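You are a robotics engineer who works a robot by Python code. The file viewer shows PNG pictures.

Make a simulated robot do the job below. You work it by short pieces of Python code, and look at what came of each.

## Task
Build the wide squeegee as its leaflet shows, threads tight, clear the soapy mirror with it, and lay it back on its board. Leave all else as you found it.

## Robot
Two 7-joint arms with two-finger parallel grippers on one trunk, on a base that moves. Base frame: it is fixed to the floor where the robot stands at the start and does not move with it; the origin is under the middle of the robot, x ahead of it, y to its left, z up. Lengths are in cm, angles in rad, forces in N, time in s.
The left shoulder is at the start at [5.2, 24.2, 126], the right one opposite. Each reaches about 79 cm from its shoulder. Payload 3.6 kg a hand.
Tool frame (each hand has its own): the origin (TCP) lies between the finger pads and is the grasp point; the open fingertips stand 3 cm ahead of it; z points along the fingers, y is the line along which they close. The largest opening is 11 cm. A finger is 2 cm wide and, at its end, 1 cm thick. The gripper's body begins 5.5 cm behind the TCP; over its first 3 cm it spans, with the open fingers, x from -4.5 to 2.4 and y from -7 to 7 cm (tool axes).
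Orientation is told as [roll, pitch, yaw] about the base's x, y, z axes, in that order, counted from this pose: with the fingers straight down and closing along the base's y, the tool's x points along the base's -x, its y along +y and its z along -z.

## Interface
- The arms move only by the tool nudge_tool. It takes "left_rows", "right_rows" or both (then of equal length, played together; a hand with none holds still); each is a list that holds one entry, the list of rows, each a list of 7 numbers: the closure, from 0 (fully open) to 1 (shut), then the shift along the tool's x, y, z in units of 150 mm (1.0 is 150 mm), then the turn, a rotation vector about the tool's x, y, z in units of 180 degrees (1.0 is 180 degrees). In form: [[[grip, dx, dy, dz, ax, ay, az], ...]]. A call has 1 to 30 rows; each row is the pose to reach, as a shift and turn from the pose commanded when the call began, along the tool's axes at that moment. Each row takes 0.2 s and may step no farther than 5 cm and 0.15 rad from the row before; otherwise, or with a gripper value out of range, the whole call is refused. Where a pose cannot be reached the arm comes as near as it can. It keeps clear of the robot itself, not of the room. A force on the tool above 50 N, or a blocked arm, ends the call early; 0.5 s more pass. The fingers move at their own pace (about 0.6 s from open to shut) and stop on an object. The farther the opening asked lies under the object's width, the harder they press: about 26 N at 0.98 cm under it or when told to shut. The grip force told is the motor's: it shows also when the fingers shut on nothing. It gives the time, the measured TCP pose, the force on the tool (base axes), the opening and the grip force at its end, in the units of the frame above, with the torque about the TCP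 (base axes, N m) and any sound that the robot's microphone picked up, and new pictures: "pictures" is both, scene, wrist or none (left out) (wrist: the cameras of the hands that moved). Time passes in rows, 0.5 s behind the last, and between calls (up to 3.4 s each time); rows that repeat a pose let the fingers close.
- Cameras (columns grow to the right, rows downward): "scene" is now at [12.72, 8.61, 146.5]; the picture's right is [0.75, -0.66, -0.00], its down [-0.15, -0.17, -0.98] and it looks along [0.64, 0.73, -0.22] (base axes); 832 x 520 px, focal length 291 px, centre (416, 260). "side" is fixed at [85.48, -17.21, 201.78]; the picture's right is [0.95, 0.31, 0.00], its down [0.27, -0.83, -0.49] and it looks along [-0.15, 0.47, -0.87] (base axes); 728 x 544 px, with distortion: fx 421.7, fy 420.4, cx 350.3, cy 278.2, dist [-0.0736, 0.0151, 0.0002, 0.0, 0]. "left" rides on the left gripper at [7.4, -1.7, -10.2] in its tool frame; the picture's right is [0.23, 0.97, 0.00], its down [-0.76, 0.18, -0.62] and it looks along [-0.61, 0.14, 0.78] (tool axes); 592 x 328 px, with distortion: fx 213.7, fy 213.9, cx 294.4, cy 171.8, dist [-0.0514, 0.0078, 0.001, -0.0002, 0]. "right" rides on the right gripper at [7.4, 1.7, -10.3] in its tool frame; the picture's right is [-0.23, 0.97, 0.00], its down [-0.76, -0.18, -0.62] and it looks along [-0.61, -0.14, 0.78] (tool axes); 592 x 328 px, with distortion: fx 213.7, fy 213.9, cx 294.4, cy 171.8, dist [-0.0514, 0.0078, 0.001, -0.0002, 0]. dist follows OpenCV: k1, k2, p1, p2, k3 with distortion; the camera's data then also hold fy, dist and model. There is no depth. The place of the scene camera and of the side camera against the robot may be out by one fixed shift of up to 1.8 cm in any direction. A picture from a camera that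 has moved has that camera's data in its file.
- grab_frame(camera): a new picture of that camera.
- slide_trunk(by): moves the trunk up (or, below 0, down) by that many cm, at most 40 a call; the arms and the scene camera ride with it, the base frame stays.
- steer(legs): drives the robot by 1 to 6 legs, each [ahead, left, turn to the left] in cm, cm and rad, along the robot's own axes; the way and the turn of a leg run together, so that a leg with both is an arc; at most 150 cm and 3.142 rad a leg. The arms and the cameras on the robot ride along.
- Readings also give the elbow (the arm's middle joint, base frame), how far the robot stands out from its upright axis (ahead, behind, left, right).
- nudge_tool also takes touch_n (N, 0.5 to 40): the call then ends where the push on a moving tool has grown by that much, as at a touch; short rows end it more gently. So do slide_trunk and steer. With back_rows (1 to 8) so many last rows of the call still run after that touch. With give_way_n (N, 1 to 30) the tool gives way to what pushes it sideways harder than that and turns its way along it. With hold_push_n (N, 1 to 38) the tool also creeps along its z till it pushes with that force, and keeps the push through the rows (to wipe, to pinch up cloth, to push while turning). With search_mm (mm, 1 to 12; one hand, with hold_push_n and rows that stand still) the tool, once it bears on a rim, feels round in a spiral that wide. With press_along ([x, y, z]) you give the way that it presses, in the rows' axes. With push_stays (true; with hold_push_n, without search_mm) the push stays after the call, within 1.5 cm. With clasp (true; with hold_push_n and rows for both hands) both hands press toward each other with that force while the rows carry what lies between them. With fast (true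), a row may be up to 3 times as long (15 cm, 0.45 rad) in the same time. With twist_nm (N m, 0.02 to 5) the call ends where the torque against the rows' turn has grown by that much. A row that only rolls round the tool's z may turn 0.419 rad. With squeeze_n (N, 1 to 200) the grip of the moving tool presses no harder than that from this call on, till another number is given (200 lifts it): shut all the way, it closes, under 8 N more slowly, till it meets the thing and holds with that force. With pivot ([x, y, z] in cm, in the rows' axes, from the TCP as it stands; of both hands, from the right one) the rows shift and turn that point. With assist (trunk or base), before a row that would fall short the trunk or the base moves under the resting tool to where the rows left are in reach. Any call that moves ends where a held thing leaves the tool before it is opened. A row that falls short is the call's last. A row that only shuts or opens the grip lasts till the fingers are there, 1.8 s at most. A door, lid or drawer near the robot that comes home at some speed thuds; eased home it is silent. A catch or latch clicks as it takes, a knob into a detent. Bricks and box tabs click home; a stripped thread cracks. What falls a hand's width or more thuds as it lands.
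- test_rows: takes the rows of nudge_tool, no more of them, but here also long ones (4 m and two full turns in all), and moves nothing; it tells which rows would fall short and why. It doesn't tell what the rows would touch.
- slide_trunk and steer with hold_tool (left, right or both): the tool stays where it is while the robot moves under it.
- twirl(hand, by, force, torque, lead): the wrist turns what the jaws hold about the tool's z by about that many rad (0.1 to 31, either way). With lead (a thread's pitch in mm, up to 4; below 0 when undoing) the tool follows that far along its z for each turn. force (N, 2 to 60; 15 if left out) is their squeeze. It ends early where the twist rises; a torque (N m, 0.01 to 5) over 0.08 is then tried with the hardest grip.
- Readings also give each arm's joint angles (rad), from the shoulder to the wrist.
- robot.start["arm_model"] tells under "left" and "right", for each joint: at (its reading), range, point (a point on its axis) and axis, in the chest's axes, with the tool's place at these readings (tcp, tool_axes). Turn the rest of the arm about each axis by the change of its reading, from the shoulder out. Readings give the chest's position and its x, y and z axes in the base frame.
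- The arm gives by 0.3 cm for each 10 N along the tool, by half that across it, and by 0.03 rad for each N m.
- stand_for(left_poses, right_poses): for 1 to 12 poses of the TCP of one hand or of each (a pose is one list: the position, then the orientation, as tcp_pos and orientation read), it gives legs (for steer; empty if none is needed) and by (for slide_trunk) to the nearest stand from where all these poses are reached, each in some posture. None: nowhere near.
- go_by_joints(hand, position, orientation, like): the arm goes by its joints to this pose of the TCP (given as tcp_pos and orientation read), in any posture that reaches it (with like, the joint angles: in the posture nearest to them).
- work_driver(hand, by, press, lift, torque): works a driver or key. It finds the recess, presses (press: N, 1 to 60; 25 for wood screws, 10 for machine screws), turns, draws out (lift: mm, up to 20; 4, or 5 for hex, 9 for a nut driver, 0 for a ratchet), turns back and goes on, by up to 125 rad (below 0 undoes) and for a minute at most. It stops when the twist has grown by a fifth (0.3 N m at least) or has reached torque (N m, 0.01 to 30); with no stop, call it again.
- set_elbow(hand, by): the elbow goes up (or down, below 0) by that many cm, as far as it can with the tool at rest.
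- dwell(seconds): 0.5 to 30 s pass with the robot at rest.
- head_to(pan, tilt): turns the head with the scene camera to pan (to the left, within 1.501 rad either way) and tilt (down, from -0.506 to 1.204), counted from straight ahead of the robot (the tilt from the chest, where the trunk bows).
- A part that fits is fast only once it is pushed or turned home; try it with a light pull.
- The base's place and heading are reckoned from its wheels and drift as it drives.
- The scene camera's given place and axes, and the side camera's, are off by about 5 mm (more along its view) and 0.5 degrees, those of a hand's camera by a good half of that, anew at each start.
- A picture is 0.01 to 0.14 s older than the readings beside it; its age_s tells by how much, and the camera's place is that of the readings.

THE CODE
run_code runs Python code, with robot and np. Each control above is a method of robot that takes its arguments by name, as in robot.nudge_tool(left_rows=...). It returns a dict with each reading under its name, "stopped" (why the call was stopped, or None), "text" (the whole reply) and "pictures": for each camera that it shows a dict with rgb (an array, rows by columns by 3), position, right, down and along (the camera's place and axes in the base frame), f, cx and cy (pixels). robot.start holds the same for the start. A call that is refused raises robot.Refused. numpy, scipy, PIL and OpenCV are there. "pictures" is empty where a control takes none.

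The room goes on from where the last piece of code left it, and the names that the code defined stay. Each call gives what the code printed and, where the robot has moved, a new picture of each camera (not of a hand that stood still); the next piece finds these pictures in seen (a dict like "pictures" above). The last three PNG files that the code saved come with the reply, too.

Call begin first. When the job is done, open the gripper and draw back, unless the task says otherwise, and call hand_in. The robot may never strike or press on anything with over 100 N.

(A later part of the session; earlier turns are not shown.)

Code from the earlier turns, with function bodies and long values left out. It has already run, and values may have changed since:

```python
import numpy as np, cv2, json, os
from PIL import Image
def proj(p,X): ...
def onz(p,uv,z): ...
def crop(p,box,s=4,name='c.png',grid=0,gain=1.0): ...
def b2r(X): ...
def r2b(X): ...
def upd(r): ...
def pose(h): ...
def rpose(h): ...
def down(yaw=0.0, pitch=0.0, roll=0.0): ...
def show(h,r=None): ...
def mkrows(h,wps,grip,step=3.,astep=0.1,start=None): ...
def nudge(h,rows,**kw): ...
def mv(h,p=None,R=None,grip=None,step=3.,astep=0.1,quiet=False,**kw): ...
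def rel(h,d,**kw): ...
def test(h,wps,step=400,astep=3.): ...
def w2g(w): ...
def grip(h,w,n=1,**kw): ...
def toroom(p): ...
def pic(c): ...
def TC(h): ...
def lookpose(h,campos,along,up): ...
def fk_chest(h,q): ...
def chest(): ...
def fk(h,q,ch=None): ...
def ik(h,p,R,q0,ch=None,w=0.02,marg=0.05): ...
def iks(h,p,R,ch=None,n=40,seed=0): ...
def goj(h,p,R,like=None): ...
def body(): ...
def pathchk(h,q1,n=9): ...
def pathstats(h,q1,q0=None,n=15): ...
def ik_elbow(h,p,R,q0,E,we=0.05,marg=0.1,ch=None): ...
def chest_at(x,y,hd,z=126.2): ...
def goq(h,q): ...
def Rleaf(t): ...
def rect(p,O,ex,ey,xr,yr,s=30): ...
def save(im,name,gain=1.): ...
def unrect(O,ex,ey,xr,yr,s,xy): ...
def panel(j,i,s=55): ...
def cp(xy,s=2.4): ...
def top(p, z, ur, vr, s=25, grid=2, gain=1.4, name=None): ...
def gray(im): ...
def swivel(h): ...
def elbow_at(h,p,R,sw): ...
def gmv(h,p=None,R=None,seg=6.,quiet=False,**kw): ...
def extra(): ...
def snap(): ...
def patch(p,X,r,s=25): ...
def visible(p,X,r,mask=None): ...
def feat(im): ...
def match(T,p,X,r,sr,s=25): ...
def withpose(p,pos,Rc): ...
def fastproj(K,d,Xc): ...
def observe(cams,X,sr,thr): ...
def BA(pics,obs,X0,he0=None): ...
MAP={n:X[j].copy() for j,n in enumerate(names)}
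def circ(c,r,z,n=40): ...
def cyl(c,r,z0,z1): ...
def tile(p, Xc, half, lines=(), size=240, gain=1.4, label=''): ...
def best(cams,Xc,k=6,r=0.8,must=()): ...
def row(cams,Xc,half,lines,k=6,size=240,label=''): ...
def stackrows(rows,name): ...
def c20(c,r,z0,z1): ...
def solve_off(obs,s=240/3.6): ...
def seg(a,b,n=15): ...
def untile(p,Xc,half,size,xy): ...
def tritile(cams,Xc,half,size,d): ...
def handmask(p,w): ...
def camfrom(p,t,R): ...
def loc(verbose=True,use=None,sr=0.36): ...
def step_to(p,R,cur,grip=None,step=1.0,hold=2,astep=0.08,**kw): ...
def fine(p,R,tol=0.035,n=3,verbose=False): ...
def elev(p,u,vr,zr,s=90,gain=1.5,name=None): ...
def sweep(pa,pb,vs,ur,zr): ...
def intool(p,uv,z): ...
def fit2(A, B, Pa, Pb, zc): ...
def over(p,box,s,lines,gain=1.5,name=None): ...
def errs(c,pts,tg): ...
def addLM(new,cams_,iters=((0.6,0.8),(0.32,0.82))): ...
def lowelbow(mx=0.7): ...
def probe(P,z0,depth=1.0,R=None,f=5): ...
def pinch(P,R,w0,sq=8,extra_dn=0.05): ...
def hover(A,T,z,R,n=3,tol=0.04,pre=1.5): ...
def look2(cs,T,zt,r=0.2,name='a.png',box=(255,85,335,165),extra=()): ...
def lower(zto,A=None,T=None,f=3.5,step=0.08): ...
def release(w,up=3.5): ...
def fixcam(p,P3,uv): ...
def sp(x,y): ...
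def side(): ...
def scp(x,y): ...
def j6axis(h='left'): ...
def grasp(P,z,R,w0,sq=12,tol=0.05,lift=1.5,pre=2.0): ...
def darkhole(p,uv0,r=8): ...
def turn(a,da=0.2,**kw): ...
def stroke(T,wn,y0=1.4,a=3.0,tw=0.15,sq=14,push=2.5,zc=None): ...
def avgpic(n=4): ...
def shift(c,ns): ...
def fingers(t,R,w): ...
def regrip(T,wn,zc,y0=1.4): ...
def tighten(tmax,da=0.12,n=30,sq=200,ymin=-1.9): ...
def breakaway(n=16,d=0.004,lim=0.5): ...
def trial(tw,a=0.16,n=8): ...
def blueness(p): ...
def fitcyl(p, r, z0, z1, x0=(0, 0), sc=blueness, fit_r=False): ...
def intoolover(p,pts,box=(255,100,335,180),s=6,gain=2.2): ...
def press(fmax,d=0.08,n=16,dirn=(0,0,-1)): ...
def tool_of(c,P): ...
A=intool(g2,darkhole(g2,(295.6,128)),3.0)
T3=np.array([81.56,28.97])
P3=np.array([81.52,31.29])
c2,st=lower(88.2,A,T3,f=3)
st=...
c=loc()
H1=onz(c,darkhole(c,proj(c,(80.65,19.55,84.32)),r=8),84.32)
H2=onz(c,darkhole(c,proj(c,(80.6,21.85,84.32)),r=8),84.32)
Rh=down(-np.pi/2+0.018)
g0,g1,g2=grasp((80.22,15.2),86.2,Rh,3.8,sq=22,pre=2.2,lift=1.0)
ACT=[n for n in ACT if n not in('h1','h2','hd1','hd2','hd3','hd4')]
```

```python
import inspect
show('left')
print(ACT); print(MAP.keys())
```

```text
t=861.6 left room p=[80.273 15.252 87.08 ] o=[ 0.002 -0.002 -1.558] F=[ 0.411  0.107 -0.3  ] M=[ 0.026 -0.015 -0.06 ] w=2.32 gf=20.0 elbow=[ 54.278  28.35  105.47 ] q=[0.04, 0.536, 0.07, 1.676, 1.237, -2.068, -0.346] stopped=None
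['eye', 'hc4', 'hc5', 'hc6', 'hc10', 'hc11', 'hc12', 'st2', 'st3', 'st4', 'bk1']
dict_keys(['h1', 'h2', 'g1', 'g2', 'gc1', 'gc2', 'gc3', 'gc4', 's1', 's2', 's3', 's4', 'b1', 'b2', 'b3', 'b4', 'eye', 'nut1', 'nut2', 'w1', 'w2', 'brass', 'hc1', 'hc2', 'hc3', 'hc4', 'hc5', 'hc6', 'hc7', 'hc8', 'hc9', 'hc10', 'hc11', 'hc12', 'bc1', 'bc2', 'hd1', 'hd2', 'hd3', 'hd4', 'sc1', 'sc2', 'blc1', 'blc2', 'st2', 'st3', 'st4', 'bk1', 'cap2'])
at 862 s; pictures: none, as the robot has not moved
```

```python
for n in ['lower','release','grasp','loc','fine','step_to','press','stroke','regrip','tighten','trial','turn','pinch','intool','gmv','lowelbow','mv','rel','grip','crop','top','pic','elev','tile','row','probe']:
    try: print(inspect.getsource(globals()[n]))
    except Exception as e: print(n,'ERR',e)
A=intool(g2,(312.2,78),1.8); B=intool(g2,(326,29.7),1.8); print(A,B)
```

```text
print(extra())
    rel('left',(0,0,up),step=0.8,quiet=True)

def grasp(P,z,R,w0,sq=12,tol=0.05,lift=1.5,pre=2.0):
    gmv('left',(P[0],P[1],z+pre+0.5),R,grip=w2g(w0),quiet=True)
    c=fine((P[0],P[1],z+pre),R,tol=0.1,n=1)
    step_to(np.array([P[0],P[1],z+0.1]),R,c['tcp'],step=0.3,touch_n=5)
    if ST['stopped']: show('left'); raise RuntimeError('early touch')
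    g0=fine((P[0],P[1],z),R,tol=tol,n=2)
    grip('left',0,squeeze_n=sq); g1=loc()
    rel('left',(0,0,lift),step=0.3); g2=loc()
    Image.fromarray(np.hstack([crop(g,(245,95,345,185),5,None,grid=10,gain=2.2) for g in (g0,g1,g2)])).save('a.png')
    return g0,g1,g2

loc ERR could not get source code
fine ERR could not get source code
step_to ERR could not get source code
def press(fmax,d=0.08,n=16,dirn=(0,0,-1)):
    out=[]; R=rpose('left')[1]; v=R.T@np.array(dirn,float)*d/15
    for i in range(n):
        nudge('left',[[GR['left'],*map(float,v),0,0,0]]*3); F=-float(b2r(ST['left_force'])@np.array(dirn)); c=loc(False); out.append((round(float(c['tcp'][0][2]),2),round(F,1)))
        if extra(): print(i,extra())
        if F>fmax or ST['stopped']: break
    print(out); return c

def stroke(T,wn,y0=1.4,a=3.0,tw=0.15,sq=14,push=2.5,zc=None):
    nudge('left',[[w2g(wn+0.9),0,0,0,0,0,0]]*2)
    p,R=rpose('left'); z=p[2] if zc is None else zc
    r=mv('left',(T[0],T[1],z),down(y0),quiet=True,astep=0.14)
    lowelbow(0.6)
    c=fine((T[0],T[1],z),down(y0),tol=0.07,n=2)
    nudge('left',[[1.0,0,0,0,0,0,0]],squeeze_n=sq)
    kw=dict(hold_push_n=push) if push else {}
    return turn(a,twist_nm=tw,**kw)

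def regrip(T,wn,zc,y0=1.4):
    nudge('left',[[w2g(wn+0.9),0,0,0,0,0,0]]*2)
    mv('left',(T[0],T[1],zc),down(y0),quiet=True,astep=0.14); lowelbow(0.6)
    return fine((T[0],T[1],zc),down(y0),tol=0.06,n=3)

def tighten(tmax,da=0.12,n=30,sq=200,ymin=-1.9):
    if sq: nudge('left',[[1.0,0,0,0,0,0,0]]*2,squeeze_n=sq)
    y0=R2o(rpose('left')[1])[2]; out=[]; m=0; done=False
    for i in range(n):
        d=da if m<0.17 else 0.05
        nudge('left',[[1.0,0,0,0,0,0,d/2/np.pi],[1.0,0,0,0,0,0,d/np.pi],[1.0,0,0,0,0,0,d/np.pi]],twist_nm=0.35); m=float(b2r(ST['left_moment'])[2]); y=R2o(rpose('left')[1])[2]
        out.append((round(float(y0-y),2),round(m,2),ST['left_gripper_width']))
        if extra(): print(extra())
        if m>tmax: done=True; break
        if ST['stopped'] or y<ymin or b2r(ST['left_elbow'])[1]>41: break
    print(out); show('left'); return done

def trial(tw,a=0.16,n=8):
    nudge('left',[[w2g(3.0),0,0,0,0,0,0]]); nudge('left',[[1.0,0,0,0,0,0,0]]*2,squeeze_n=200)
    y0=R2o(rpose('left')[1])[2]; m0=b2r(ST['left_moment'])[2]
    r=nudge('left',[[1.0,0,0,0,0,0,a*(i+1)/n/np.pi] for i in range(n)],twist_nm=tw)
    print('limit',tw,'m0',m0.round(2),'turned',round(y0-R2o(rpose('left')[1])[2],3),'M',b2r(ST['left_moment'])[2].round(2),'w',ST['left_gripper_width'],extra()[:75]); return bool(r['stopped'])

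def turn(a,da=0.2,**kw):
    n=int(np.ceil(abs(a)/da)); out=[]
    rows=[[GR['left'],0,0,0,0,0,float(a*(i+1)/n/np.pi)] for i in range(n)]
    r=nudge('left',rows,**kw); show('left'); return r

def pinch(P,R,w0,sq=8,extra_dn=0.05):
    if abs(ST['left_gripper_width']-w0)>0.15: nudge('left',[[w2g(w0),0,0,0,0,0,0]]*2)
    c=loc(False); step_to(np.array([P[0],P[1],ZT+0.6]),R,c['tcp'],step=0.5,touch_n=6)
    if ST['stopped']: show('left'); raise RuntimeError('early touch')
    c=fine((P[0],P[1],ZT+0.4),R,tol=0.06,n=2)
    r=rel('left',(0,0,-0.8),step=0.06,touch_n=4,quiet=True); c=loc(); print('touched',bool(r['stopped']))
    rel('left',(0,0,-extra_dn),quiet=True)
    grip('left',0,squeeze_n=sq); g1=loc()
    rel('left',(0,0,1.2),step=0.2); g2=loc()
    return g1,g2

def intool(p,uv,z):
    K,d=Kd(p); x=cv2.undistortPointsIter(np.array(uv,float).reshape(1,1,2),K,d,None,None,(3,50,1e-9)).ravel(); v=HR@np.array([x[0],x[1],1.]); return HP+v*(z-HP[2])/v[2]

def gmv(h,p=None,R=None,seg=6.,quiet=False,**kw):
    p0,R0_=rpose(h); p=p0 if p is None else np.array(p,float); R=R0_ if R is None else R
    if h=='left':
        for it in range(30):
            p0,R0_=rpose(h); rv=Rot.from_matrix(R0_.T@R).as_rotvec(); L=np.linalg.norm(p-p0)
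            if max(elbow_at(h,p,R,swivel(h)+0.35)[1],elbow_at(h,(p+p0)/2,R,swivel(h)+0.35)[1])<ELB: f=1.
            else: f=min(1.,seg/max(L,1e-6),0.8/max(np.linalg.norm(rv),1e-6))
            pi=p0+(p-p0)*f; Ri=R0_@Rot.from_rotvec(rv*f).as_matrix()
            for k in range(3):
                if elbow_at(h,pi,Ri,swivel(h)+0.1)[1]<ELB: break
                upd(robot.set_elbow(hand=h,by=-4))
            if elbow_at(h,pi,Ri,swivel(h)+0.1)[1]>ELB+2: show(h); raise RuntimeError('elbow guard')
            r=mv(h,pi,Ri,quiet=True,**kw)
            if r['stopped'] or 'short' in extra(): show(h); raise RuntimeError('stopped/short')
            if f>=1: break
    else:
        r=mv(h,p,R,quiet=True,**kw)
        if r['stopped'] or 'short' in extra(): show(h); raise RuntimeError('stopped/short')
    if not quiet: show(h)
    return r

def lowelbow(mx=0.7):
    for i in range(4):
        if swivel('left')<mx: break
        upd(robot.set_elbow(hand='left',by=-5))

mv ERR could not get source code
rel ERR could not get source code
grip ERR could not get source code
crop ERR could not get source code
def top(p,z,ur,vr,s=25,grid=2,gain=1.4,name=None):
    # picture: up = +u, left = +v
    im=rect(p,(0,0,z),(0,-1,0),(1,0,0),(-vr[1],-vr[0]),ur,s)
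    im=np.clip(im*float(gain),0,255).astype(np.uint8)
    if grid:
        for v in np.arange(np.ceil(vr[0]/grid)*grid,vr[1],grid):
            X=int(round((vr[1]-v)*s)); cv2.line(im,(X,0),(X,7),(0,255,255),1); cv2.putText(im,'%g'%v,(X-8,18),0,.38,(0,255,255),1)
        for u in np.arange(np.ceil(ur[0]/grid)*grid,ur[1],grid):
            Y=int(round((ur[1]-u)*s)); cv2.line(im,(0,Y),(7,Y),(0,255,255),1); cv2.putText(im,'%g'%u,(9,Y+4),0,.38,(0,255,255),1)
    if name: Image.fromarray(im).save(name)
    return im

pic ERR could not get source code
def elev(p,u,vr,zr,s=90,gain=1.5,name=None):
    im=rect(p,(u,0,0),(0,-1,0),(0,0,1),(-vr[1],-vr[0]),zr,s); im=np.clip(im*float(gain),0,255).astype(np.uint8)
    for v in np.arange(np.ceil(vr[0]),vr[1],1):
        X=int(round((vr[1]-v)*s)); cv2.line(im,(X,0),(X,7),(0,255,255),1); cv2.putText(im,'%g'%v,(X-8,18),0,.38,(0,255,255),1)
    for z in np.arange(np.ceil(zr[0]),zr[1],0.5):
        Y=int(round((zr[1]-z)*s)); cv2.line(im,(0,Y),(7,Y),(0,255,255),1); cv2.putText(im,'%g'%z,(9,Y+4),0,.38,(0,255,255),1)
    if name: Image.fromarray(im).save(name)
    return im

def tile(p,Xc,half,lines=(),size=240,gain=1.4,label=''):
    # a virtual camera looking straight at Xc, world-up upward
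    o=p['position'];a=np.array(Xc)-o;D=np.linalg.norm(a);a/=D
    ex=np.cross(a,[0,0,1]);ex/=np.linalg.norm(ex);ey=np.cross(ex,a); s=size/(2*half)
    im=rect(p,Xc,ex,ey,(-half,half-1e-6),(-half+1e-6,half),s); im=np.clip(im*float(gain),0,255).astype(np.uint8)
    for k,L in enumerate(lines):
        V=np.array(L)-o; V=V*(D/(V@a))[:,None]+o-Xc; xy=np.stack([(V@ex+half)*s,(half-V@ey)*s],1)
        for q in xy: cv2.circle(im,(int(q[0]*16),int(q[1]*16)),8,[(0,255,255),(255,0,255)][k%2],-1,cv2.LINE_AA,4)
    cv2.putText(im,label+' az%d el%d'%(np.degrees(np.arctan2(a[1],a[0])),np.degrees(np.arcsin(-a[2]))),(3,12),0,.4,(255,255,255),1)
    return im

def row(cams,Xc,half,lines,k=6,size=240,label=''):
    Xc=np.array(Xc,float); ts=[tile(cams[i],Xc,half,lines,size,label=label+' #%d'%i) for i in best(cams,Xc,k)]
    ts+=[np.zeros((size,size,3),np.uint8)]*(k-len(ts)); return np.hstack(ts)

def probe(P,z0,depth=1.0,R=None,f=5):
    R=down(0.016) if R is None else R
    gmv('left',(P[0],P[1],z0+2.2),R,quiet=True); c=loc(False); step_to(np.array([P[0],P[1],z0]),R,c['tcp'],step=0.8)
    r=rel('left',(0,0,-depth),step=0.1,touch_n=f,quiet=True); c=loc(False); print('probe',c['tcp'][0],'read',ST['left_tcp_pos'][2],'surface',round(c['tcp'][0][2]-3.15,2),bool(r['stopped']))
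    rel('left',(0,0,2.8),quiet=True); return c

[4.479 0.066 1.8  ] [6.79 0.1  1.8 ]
at 862 s; pictures: none, as the robot has not moved
```

```python
T3=np.array([81.56,28.97]); P3=np.array([81.52,31.29])
Rm_=down(-np.pi/2+0.016)
rel('left',(0,0,2.6),step=0.6)
Pm=np.r_[T3,0]-Rm_@A; print(Pm)
gmv('left',(Pm[0],Pm[1],89.7),Rm_,step=1.2)
c=loc(); 
Image.fromarray(np.hstack([crop(c,(262,0,382,120),6,None,grid=10,gain=1.6),crop(g2,(262,0,382,120),6,None,grid=10,gain=1.6)])).save('a.png')
```

```text
t=862.8 left room p=[80.265 15.337 89.67 ] o=[ 0.004 -0.003 -1.558] F=[-0.021  0.36  -1.3  ] M=[-0.017  0.01   0.05 ] w=2.32 gf=20.2 elbow=[ 54.993  29.055 105.79 ] q=[0.04, 0.569, 0.082, 1.754, 1.342, -2.178, -0.244] stopped=None
[81.565 24.49   1.8  ]
t=864.9 left room p=[81.611 24.458 89.75 ] o=[ 0.002 -0.003 -1.558] F=[-0.101 -0.173  0.   ] M=[ 0.029 -0.029  0.05 ] w=2.32 gf=20.0 elbow=[ 53.865  32.788 107.75 ] q=[-0.066, 0.654, 0.281, 1.653, 1.37, -2.073, -0.51] stopped=None
loc [81.545 24.385 89.71 ] [ 0.002 -0.003 -1.558] corr [-0.07 -0.07 -0.04] n 2 med 0.17
at 865 s; pictures: scene, left, side, a.png
```

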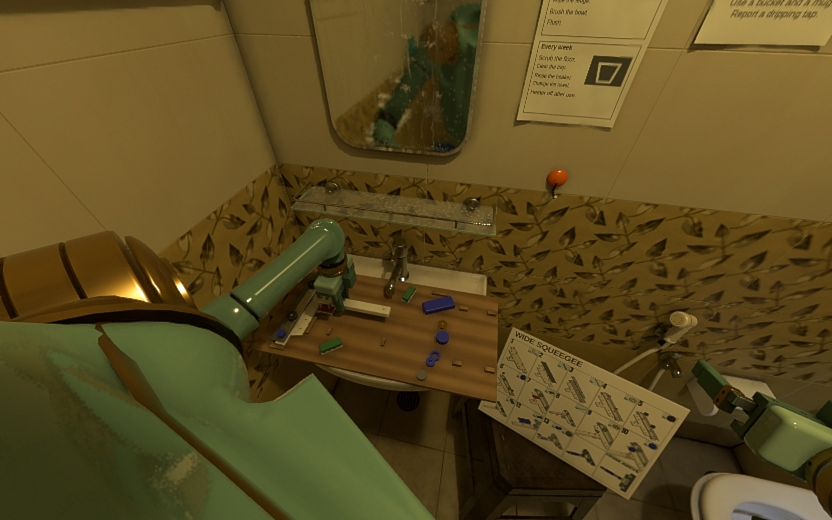

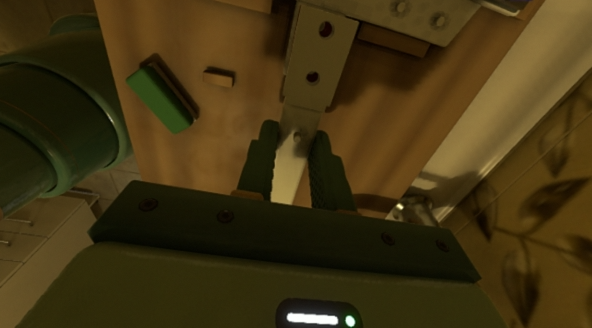

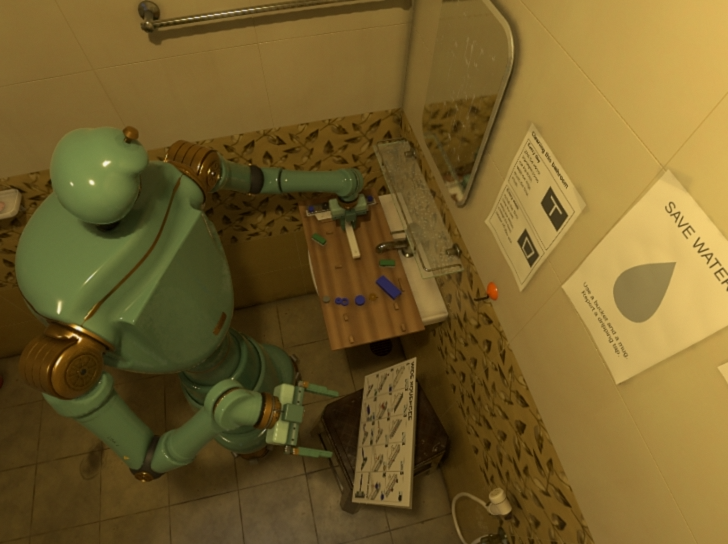

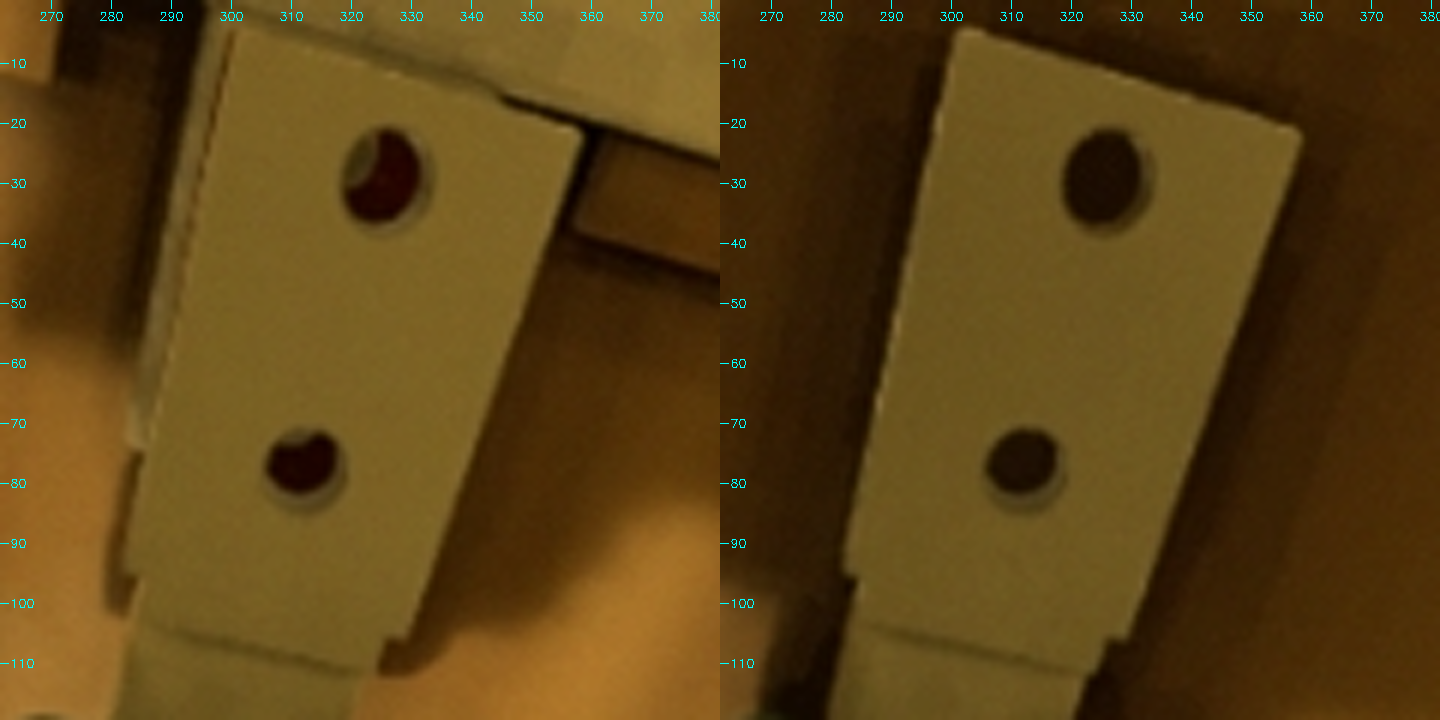

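```python
def viewh(c,name='a.png'):
    box=(282,5,362,105); s=9
    im=crop(c,box,s,None,grid=10,gain=2.2).copy()
    for T,zt in ((T3,85.8),(P3,84.45)):
        for a in np.linspace(0,2*np.pi,24,endpoint=False):
            q=np.array(proj(c,np.array([T[0]+0.25*np.cos(a),T[1]+0.25*np.sin(a),zt]))).ravel()
            cv2.circle(im,(int((q[0]+0.5-box[0])*s),int((q[1]+0.5-box[1])*s)),1,(0,255,255),-1)
    return im
c0=c
c=loc(False); step_to(np.array([Pm[0],Pm[1],88.6]),Rm_,c['tcp'],step=0.2,touch_n=4); show('left')
c=loc()
Image.fromarray(np.hstack([viewh(c0),viewh(c)])).save('a.png')
t,Rm=c['tcp']; print(t+Rm@A,t+Rm@B)
```

```text
t=866.6 left room p=[81.386 24.509 88.56 ] o=[ 0.005 -0.002 -1.548] F=[-0.164  0.907 -0.6  ] M=[-0.026  0.015 -0.02 ] w=2.32 gf=19.5 elbow=[ 53.497  32.099 107.42 ] q=[-0.066, 0.642, 0.272, 1.625, 1.332, -2.033, -0.534] stopped=None
loc [81.468 24.43  88.602] [ 0.005 -0.002 -1.549] corr [ 0.08 -0.08  0.04] n 2 med 0.22
[81.445 28.906 86.793] [81.428 31.217 86.788]
at 867 s; pictures: scene, left, side, a.png
```

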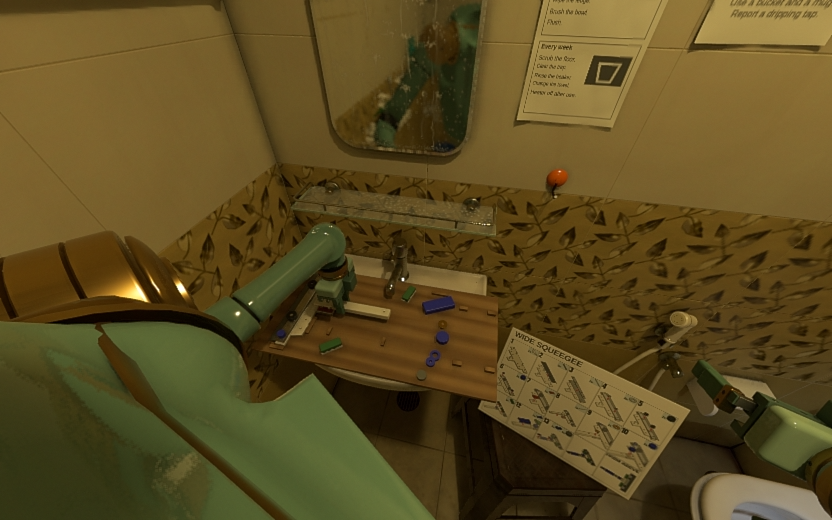

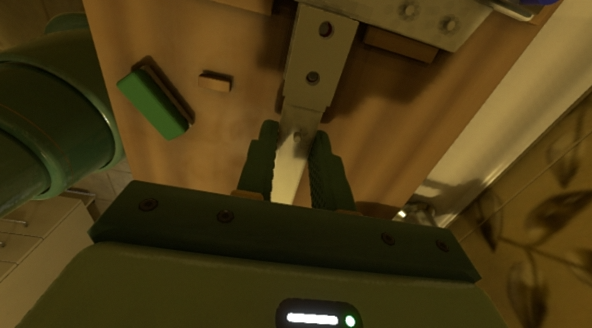

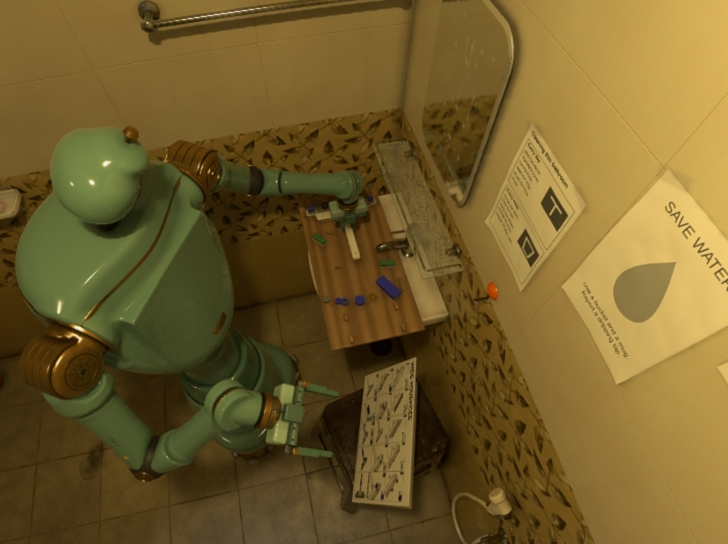

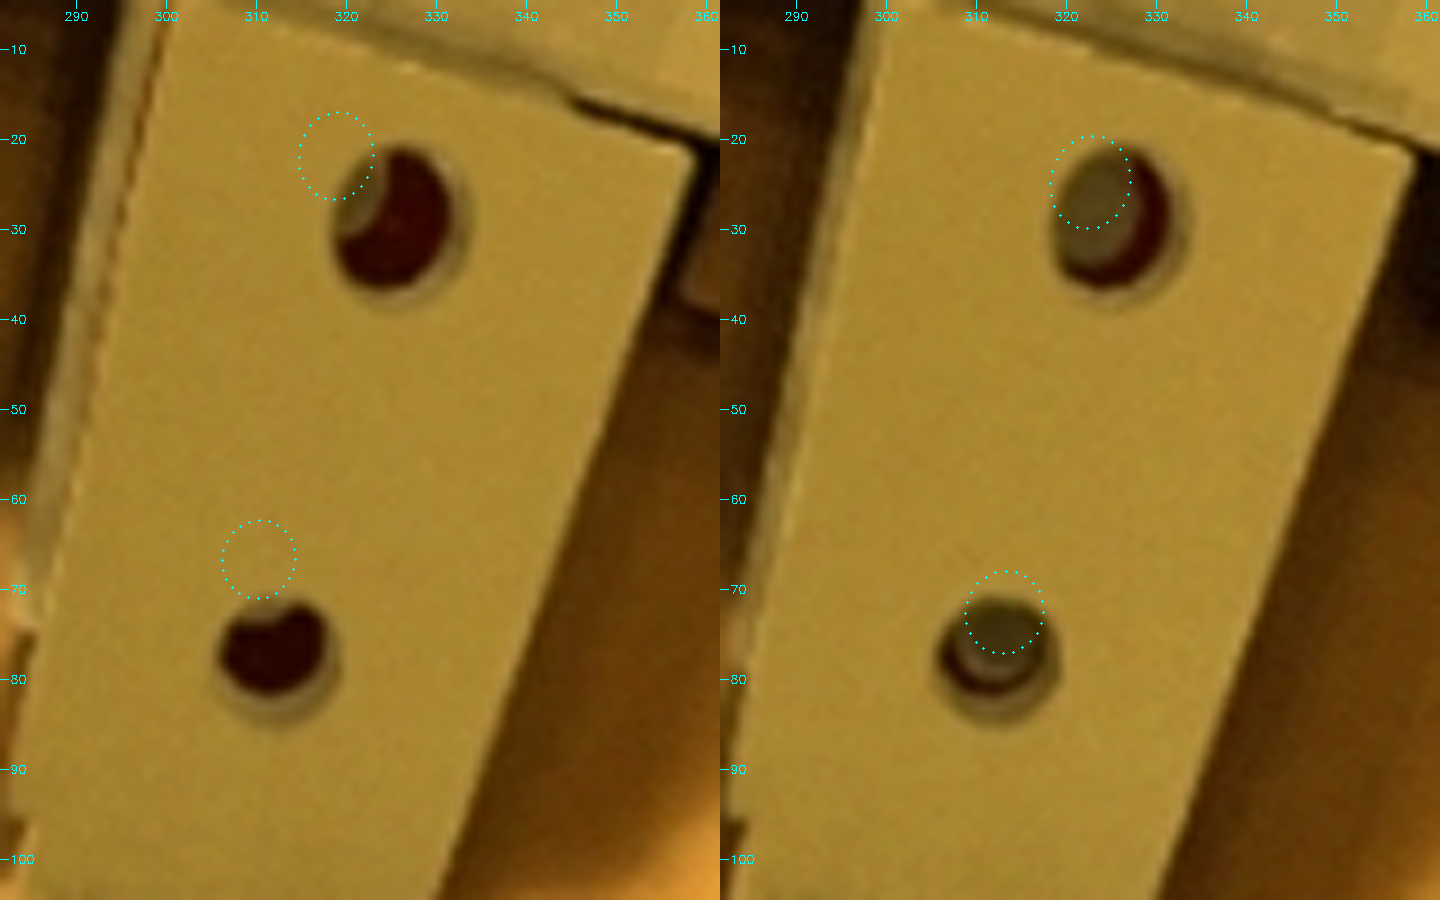

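```python
c,st=lower(87.7,A,T3,f=3.5,step=0.06)
im1=viewh(c)
if not st:
    c,st=lower(87.1,A,T3,f=3.5,step=0.08)
show('left')
Image.fromarray(np.hstack([im1,viewh(c)])).save('a.png')
t,Rm=c['tcp']; print(t+Rm@A,t+Rm@B)
```

```text
lower [81.678 24.526 88.334] F [ 0.568 -0.217  1.2  ] stopped [-0.098 -0.045] ose now lies on the row's line, as far along as the tool got
t=868.9 left room p=[81.708 24.564 88.43 ] o=[ 0.004  0.005 -1.55 ] F=[ 0.568 -0.217  1.2  ] M=[0.108 0.006 0.03 ] w=2.32 gf=19.9 elbow=[ 53.708  32.44  107.29 ] q=[-0.058, 0.641, 0.265, 1.607, 1.316, -2.019, -0.546] stopped=stopped in row 9 (left hand): the force on the tool changed by as much as was asked; the commanded pose now lies on the row's line, as far along as the tool got
   >> stopped in row 9 (left hand): the force on the tool changed by as much as was asked; the commanded pose now lies on the row's line, as far along as the tool got
[81.658 29.015 86.555] [81.643 31.326 86.566]
at 869 s; pictures: scene, left, side, a.png
```

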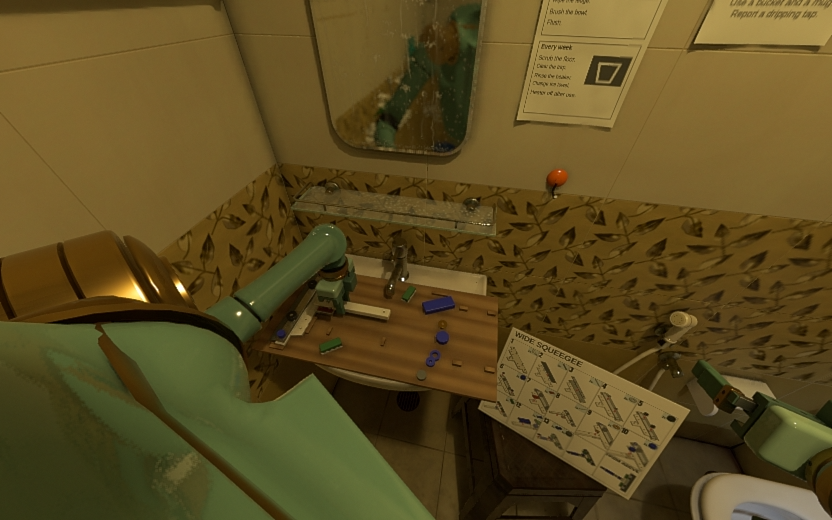

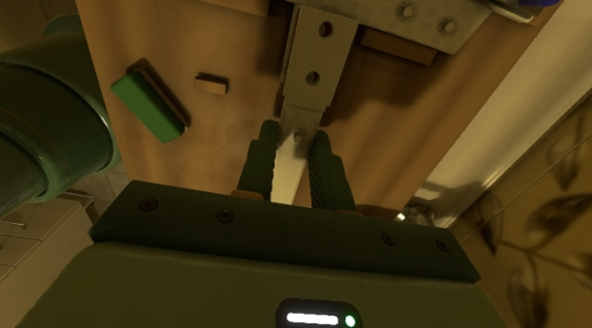

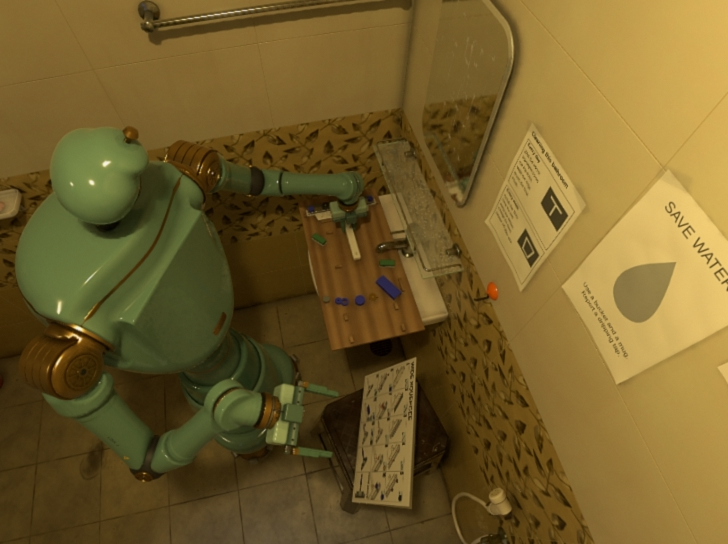

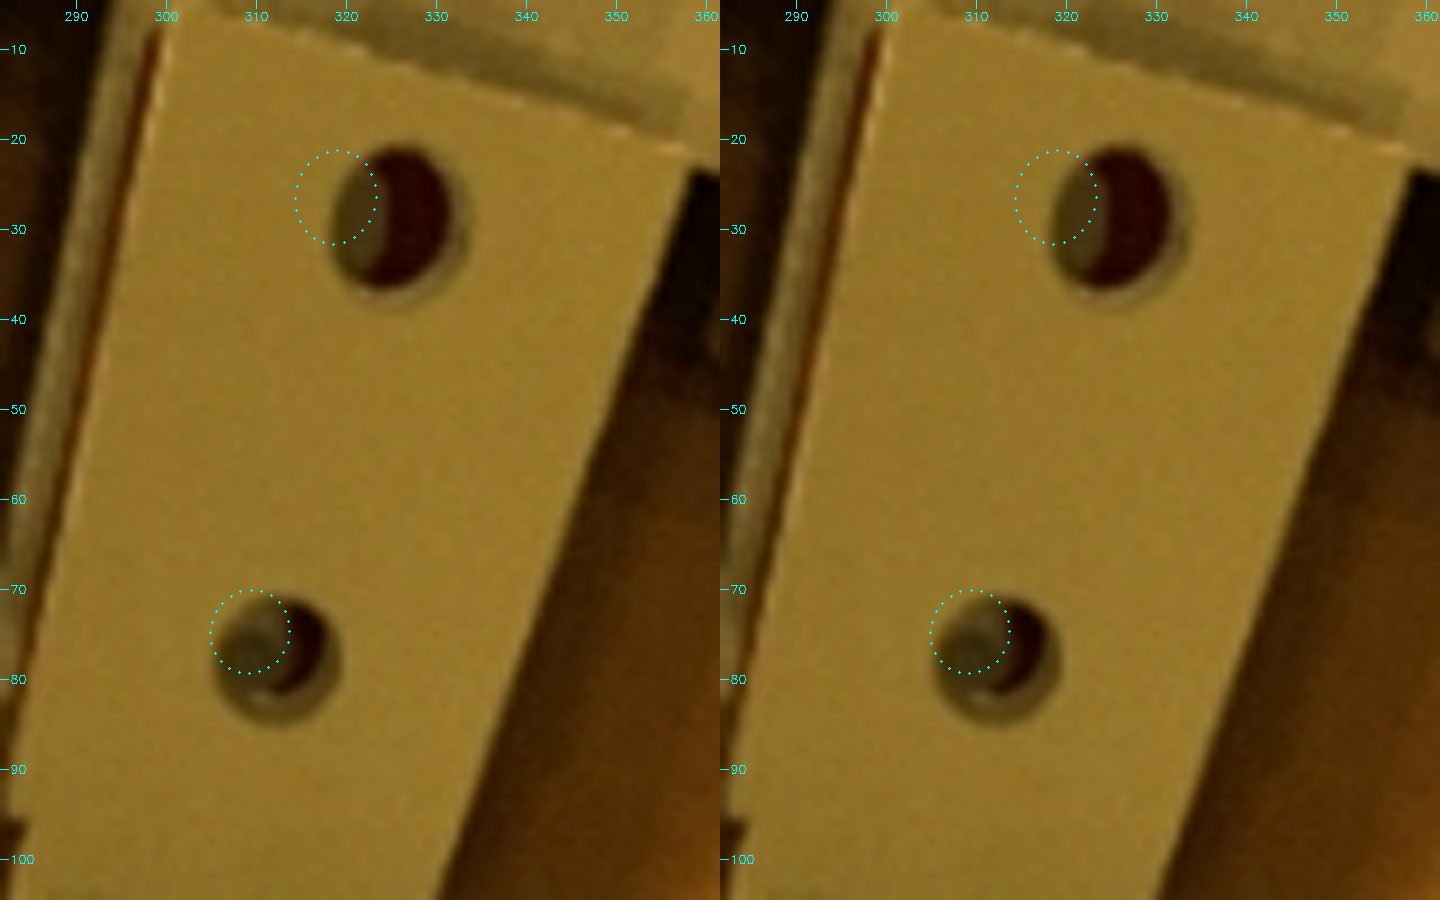

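```python
rel('left',(-0.11,-0.04,0.0),quiet=True)
c=loc(); im1=viewh(c)
c,st=lower(87.7,None,None,f=3.5,step=0.06)
show('left')
Image.fromarray(np.hstack([im1,viewh(c)])).save('a.png')
t,Rm=c['tcp']; print(t+Rm@A,t+Rm@B)
```

```text
loc [81.573 24.488 88.238] [-0.004  0.    -1.549] corr [ 0.03 -0.05  0.11] n 2 med 0.28
lower [81.509 24.424 87.858] F [-0.899  0.642 -0.8  ]   
t=871.6 left room p=[81.454 24.388 87.9  ] o=[-0.004  0.    -1.549] F=[-0.899  0.642 -0.8  ] M=[ 0.022 -0.001  0.02 ] w=2.32 gf=19.6 elbow=[ 53.716  31.82  107.07 ] q=[-0.054, 0.637, 0.258, 1.595, 1.312, -2.014, -0.553] stopped=None
[81.474 28.904 86.058] [81.458 31.215 86.058]
at 872 s; pictures: scene, left, side, a.png
```

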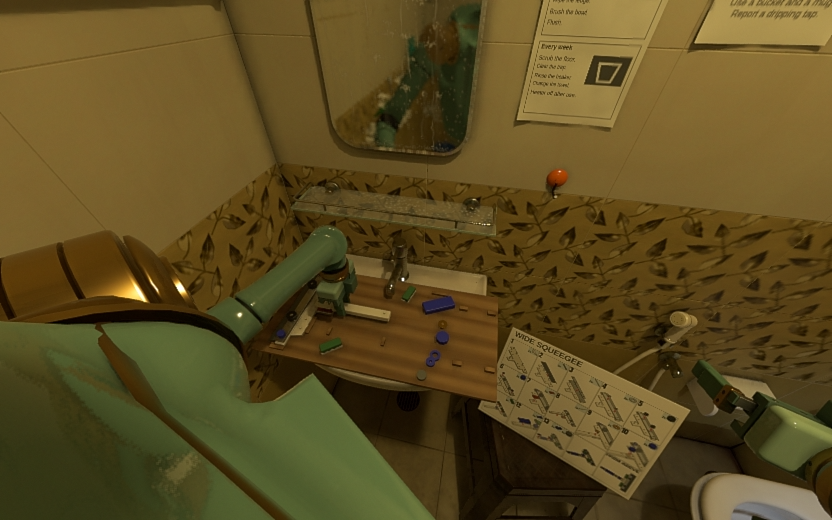

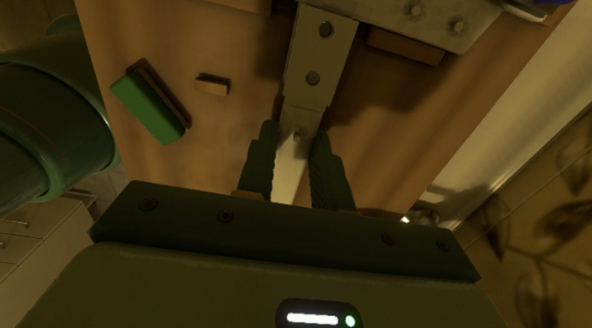

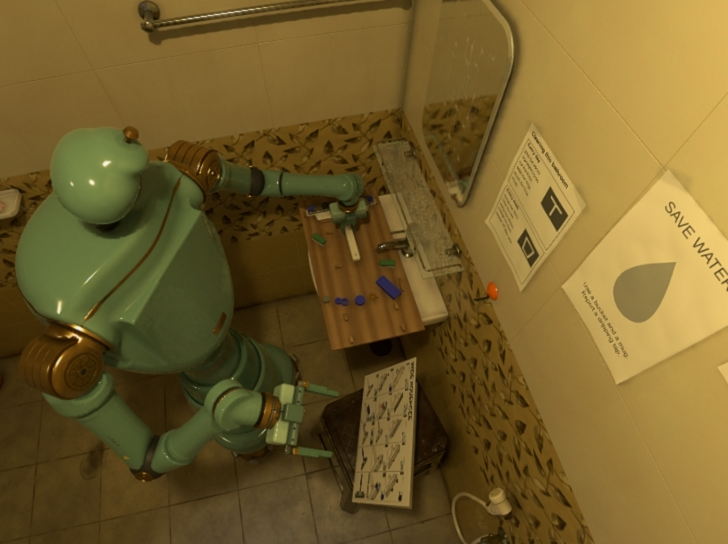

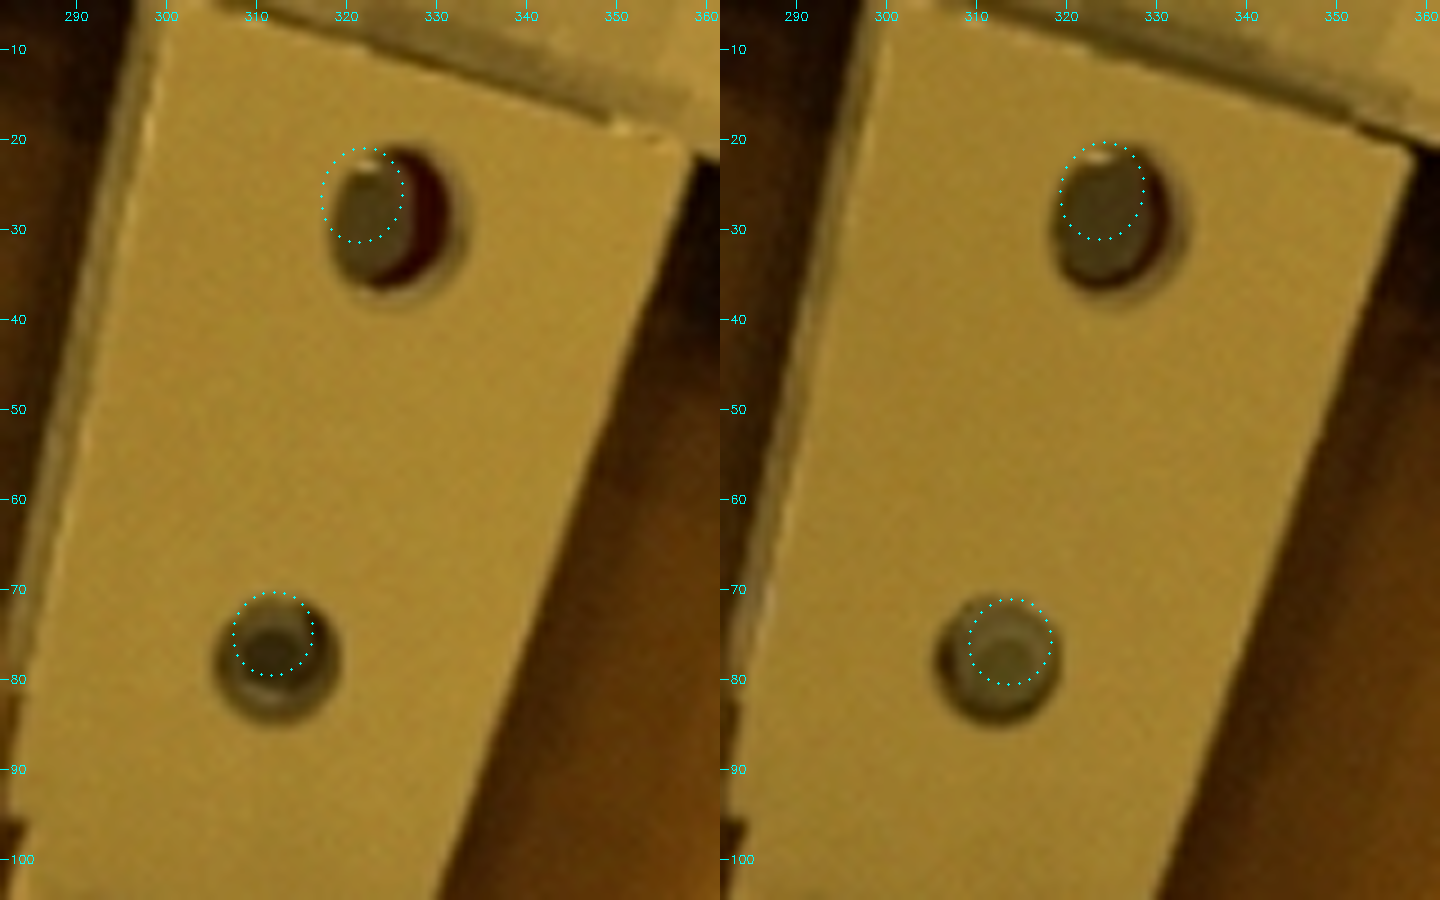

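```python
c,st=lower(86.9,None,None,f=4,step=0.08); im1=viewh(c)
if not st: c,st=lower(85.95,None,None,f=4,step=0.06)
show('left')
Image.fromarray(np.hstack([im1,viewh(c)])).save('a.png')
t,Rm=c['tcp']; print(t+Rm@A,t+Rm@B)
```

```text
lower [81.557 24.456 86.802] F [ 0.339  0.381 -0.6  ]   
lower [81.528 24.436 86.099] F [-0.092  0.634  4.2  ]   
t=877.9 left room p=[81.633 24.457 86.12 ] o=[-0.001 -0.004 -1.55 ] F=[-0.092  0.634  4.2  ] M=[-0.156 -0.048 -0.03 ] w=2.31 gf=20.4 elbow=[ 53.433  31.951 106.84 ] q=[-0.051, 0.621, 0.244, 1.545, 1.26, -1.937, -0.614] stopped=None
[81.501 28.909 84.281] [81.486 31.22  84.272]
at 878 s; pictures: scene, left, side, a.png
```

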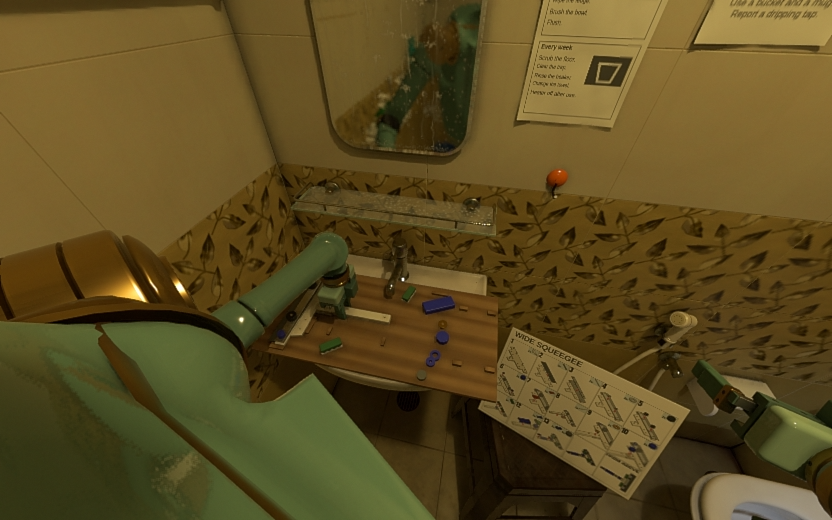

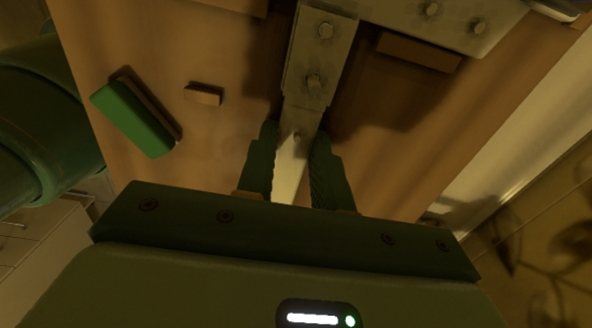

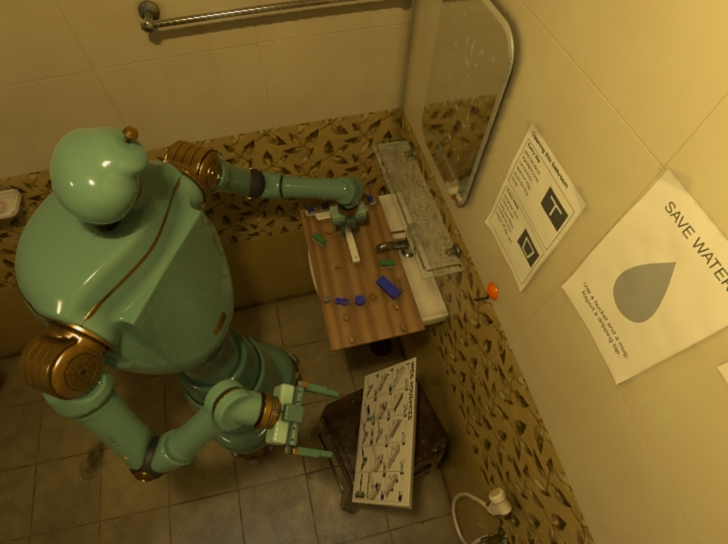

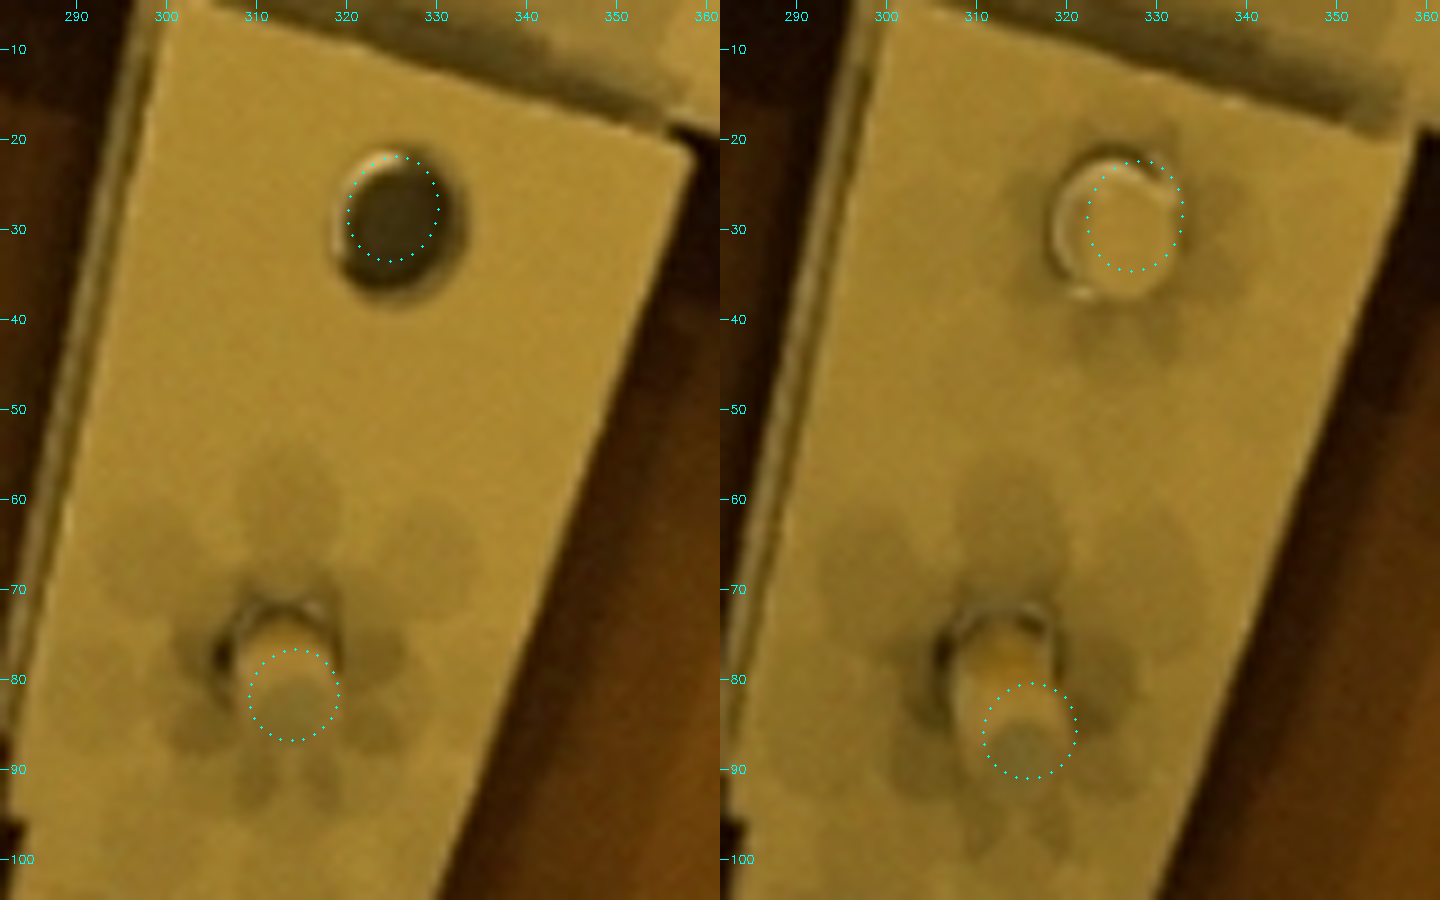

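```python
release(3.6,up=5)
gmv('left',(80,24,93),down(-0.8),quiet=True); lowelbow()
S=[]
S.append(loc())
gmv('left',(80,26,92),down(0.016),quiet=True); lowelbow(); S.append(loc())
gmv('left',(81,14,92),down(0.016),quiet=True); lowelbow(); S.append(loc())
gmv('left',(81,-1.5,91),down(0.016),quiet=True); lowelbow(); S.append(loc())
show('left')
Image.fromarray(np.vstack([np.hstack([s['rgb'] for s in S[:2]]),np.hstack([s['rgb'] for s in S[2:]])])).save('a.png')
```

```text
loc [80.257 23.935 92.843] [ 0.001 -0.002 -0.807] corr [ 0.02 -0.08  0.  ] n 4 med 1.18
loc [79.827 25.927 92.281] [0.003 0.001 0.024] corr [ 0.   -0.09 -0.01] n 3 med 0.51
loc [80.869 13.884 91.79 ] [ 0.003 -0.003  0.013] corr [ 0.   -0.01 -0.02] n 2 med 0.71
loc (reading only) [81.096 -1.503 91.15 ] [ 0.004 -0.002  0.013]
t=890.3 left room p=[81.096 -1.503 91.15 ] o=[ 0.004 -0.002  0.013] F=[-0.187 -0.122 -0.6  ] M=[ 0.005  0.009 -0.01 ] w=3.58 gf=0.0 elbow=[ 56.056  11.523 103.51 ] q=[0.37, 0.082, 0.026, 1.59, 1.026, -2.461, 1.461] stopped=None
at 890 s; pictures: scene, left, side, a.png
```

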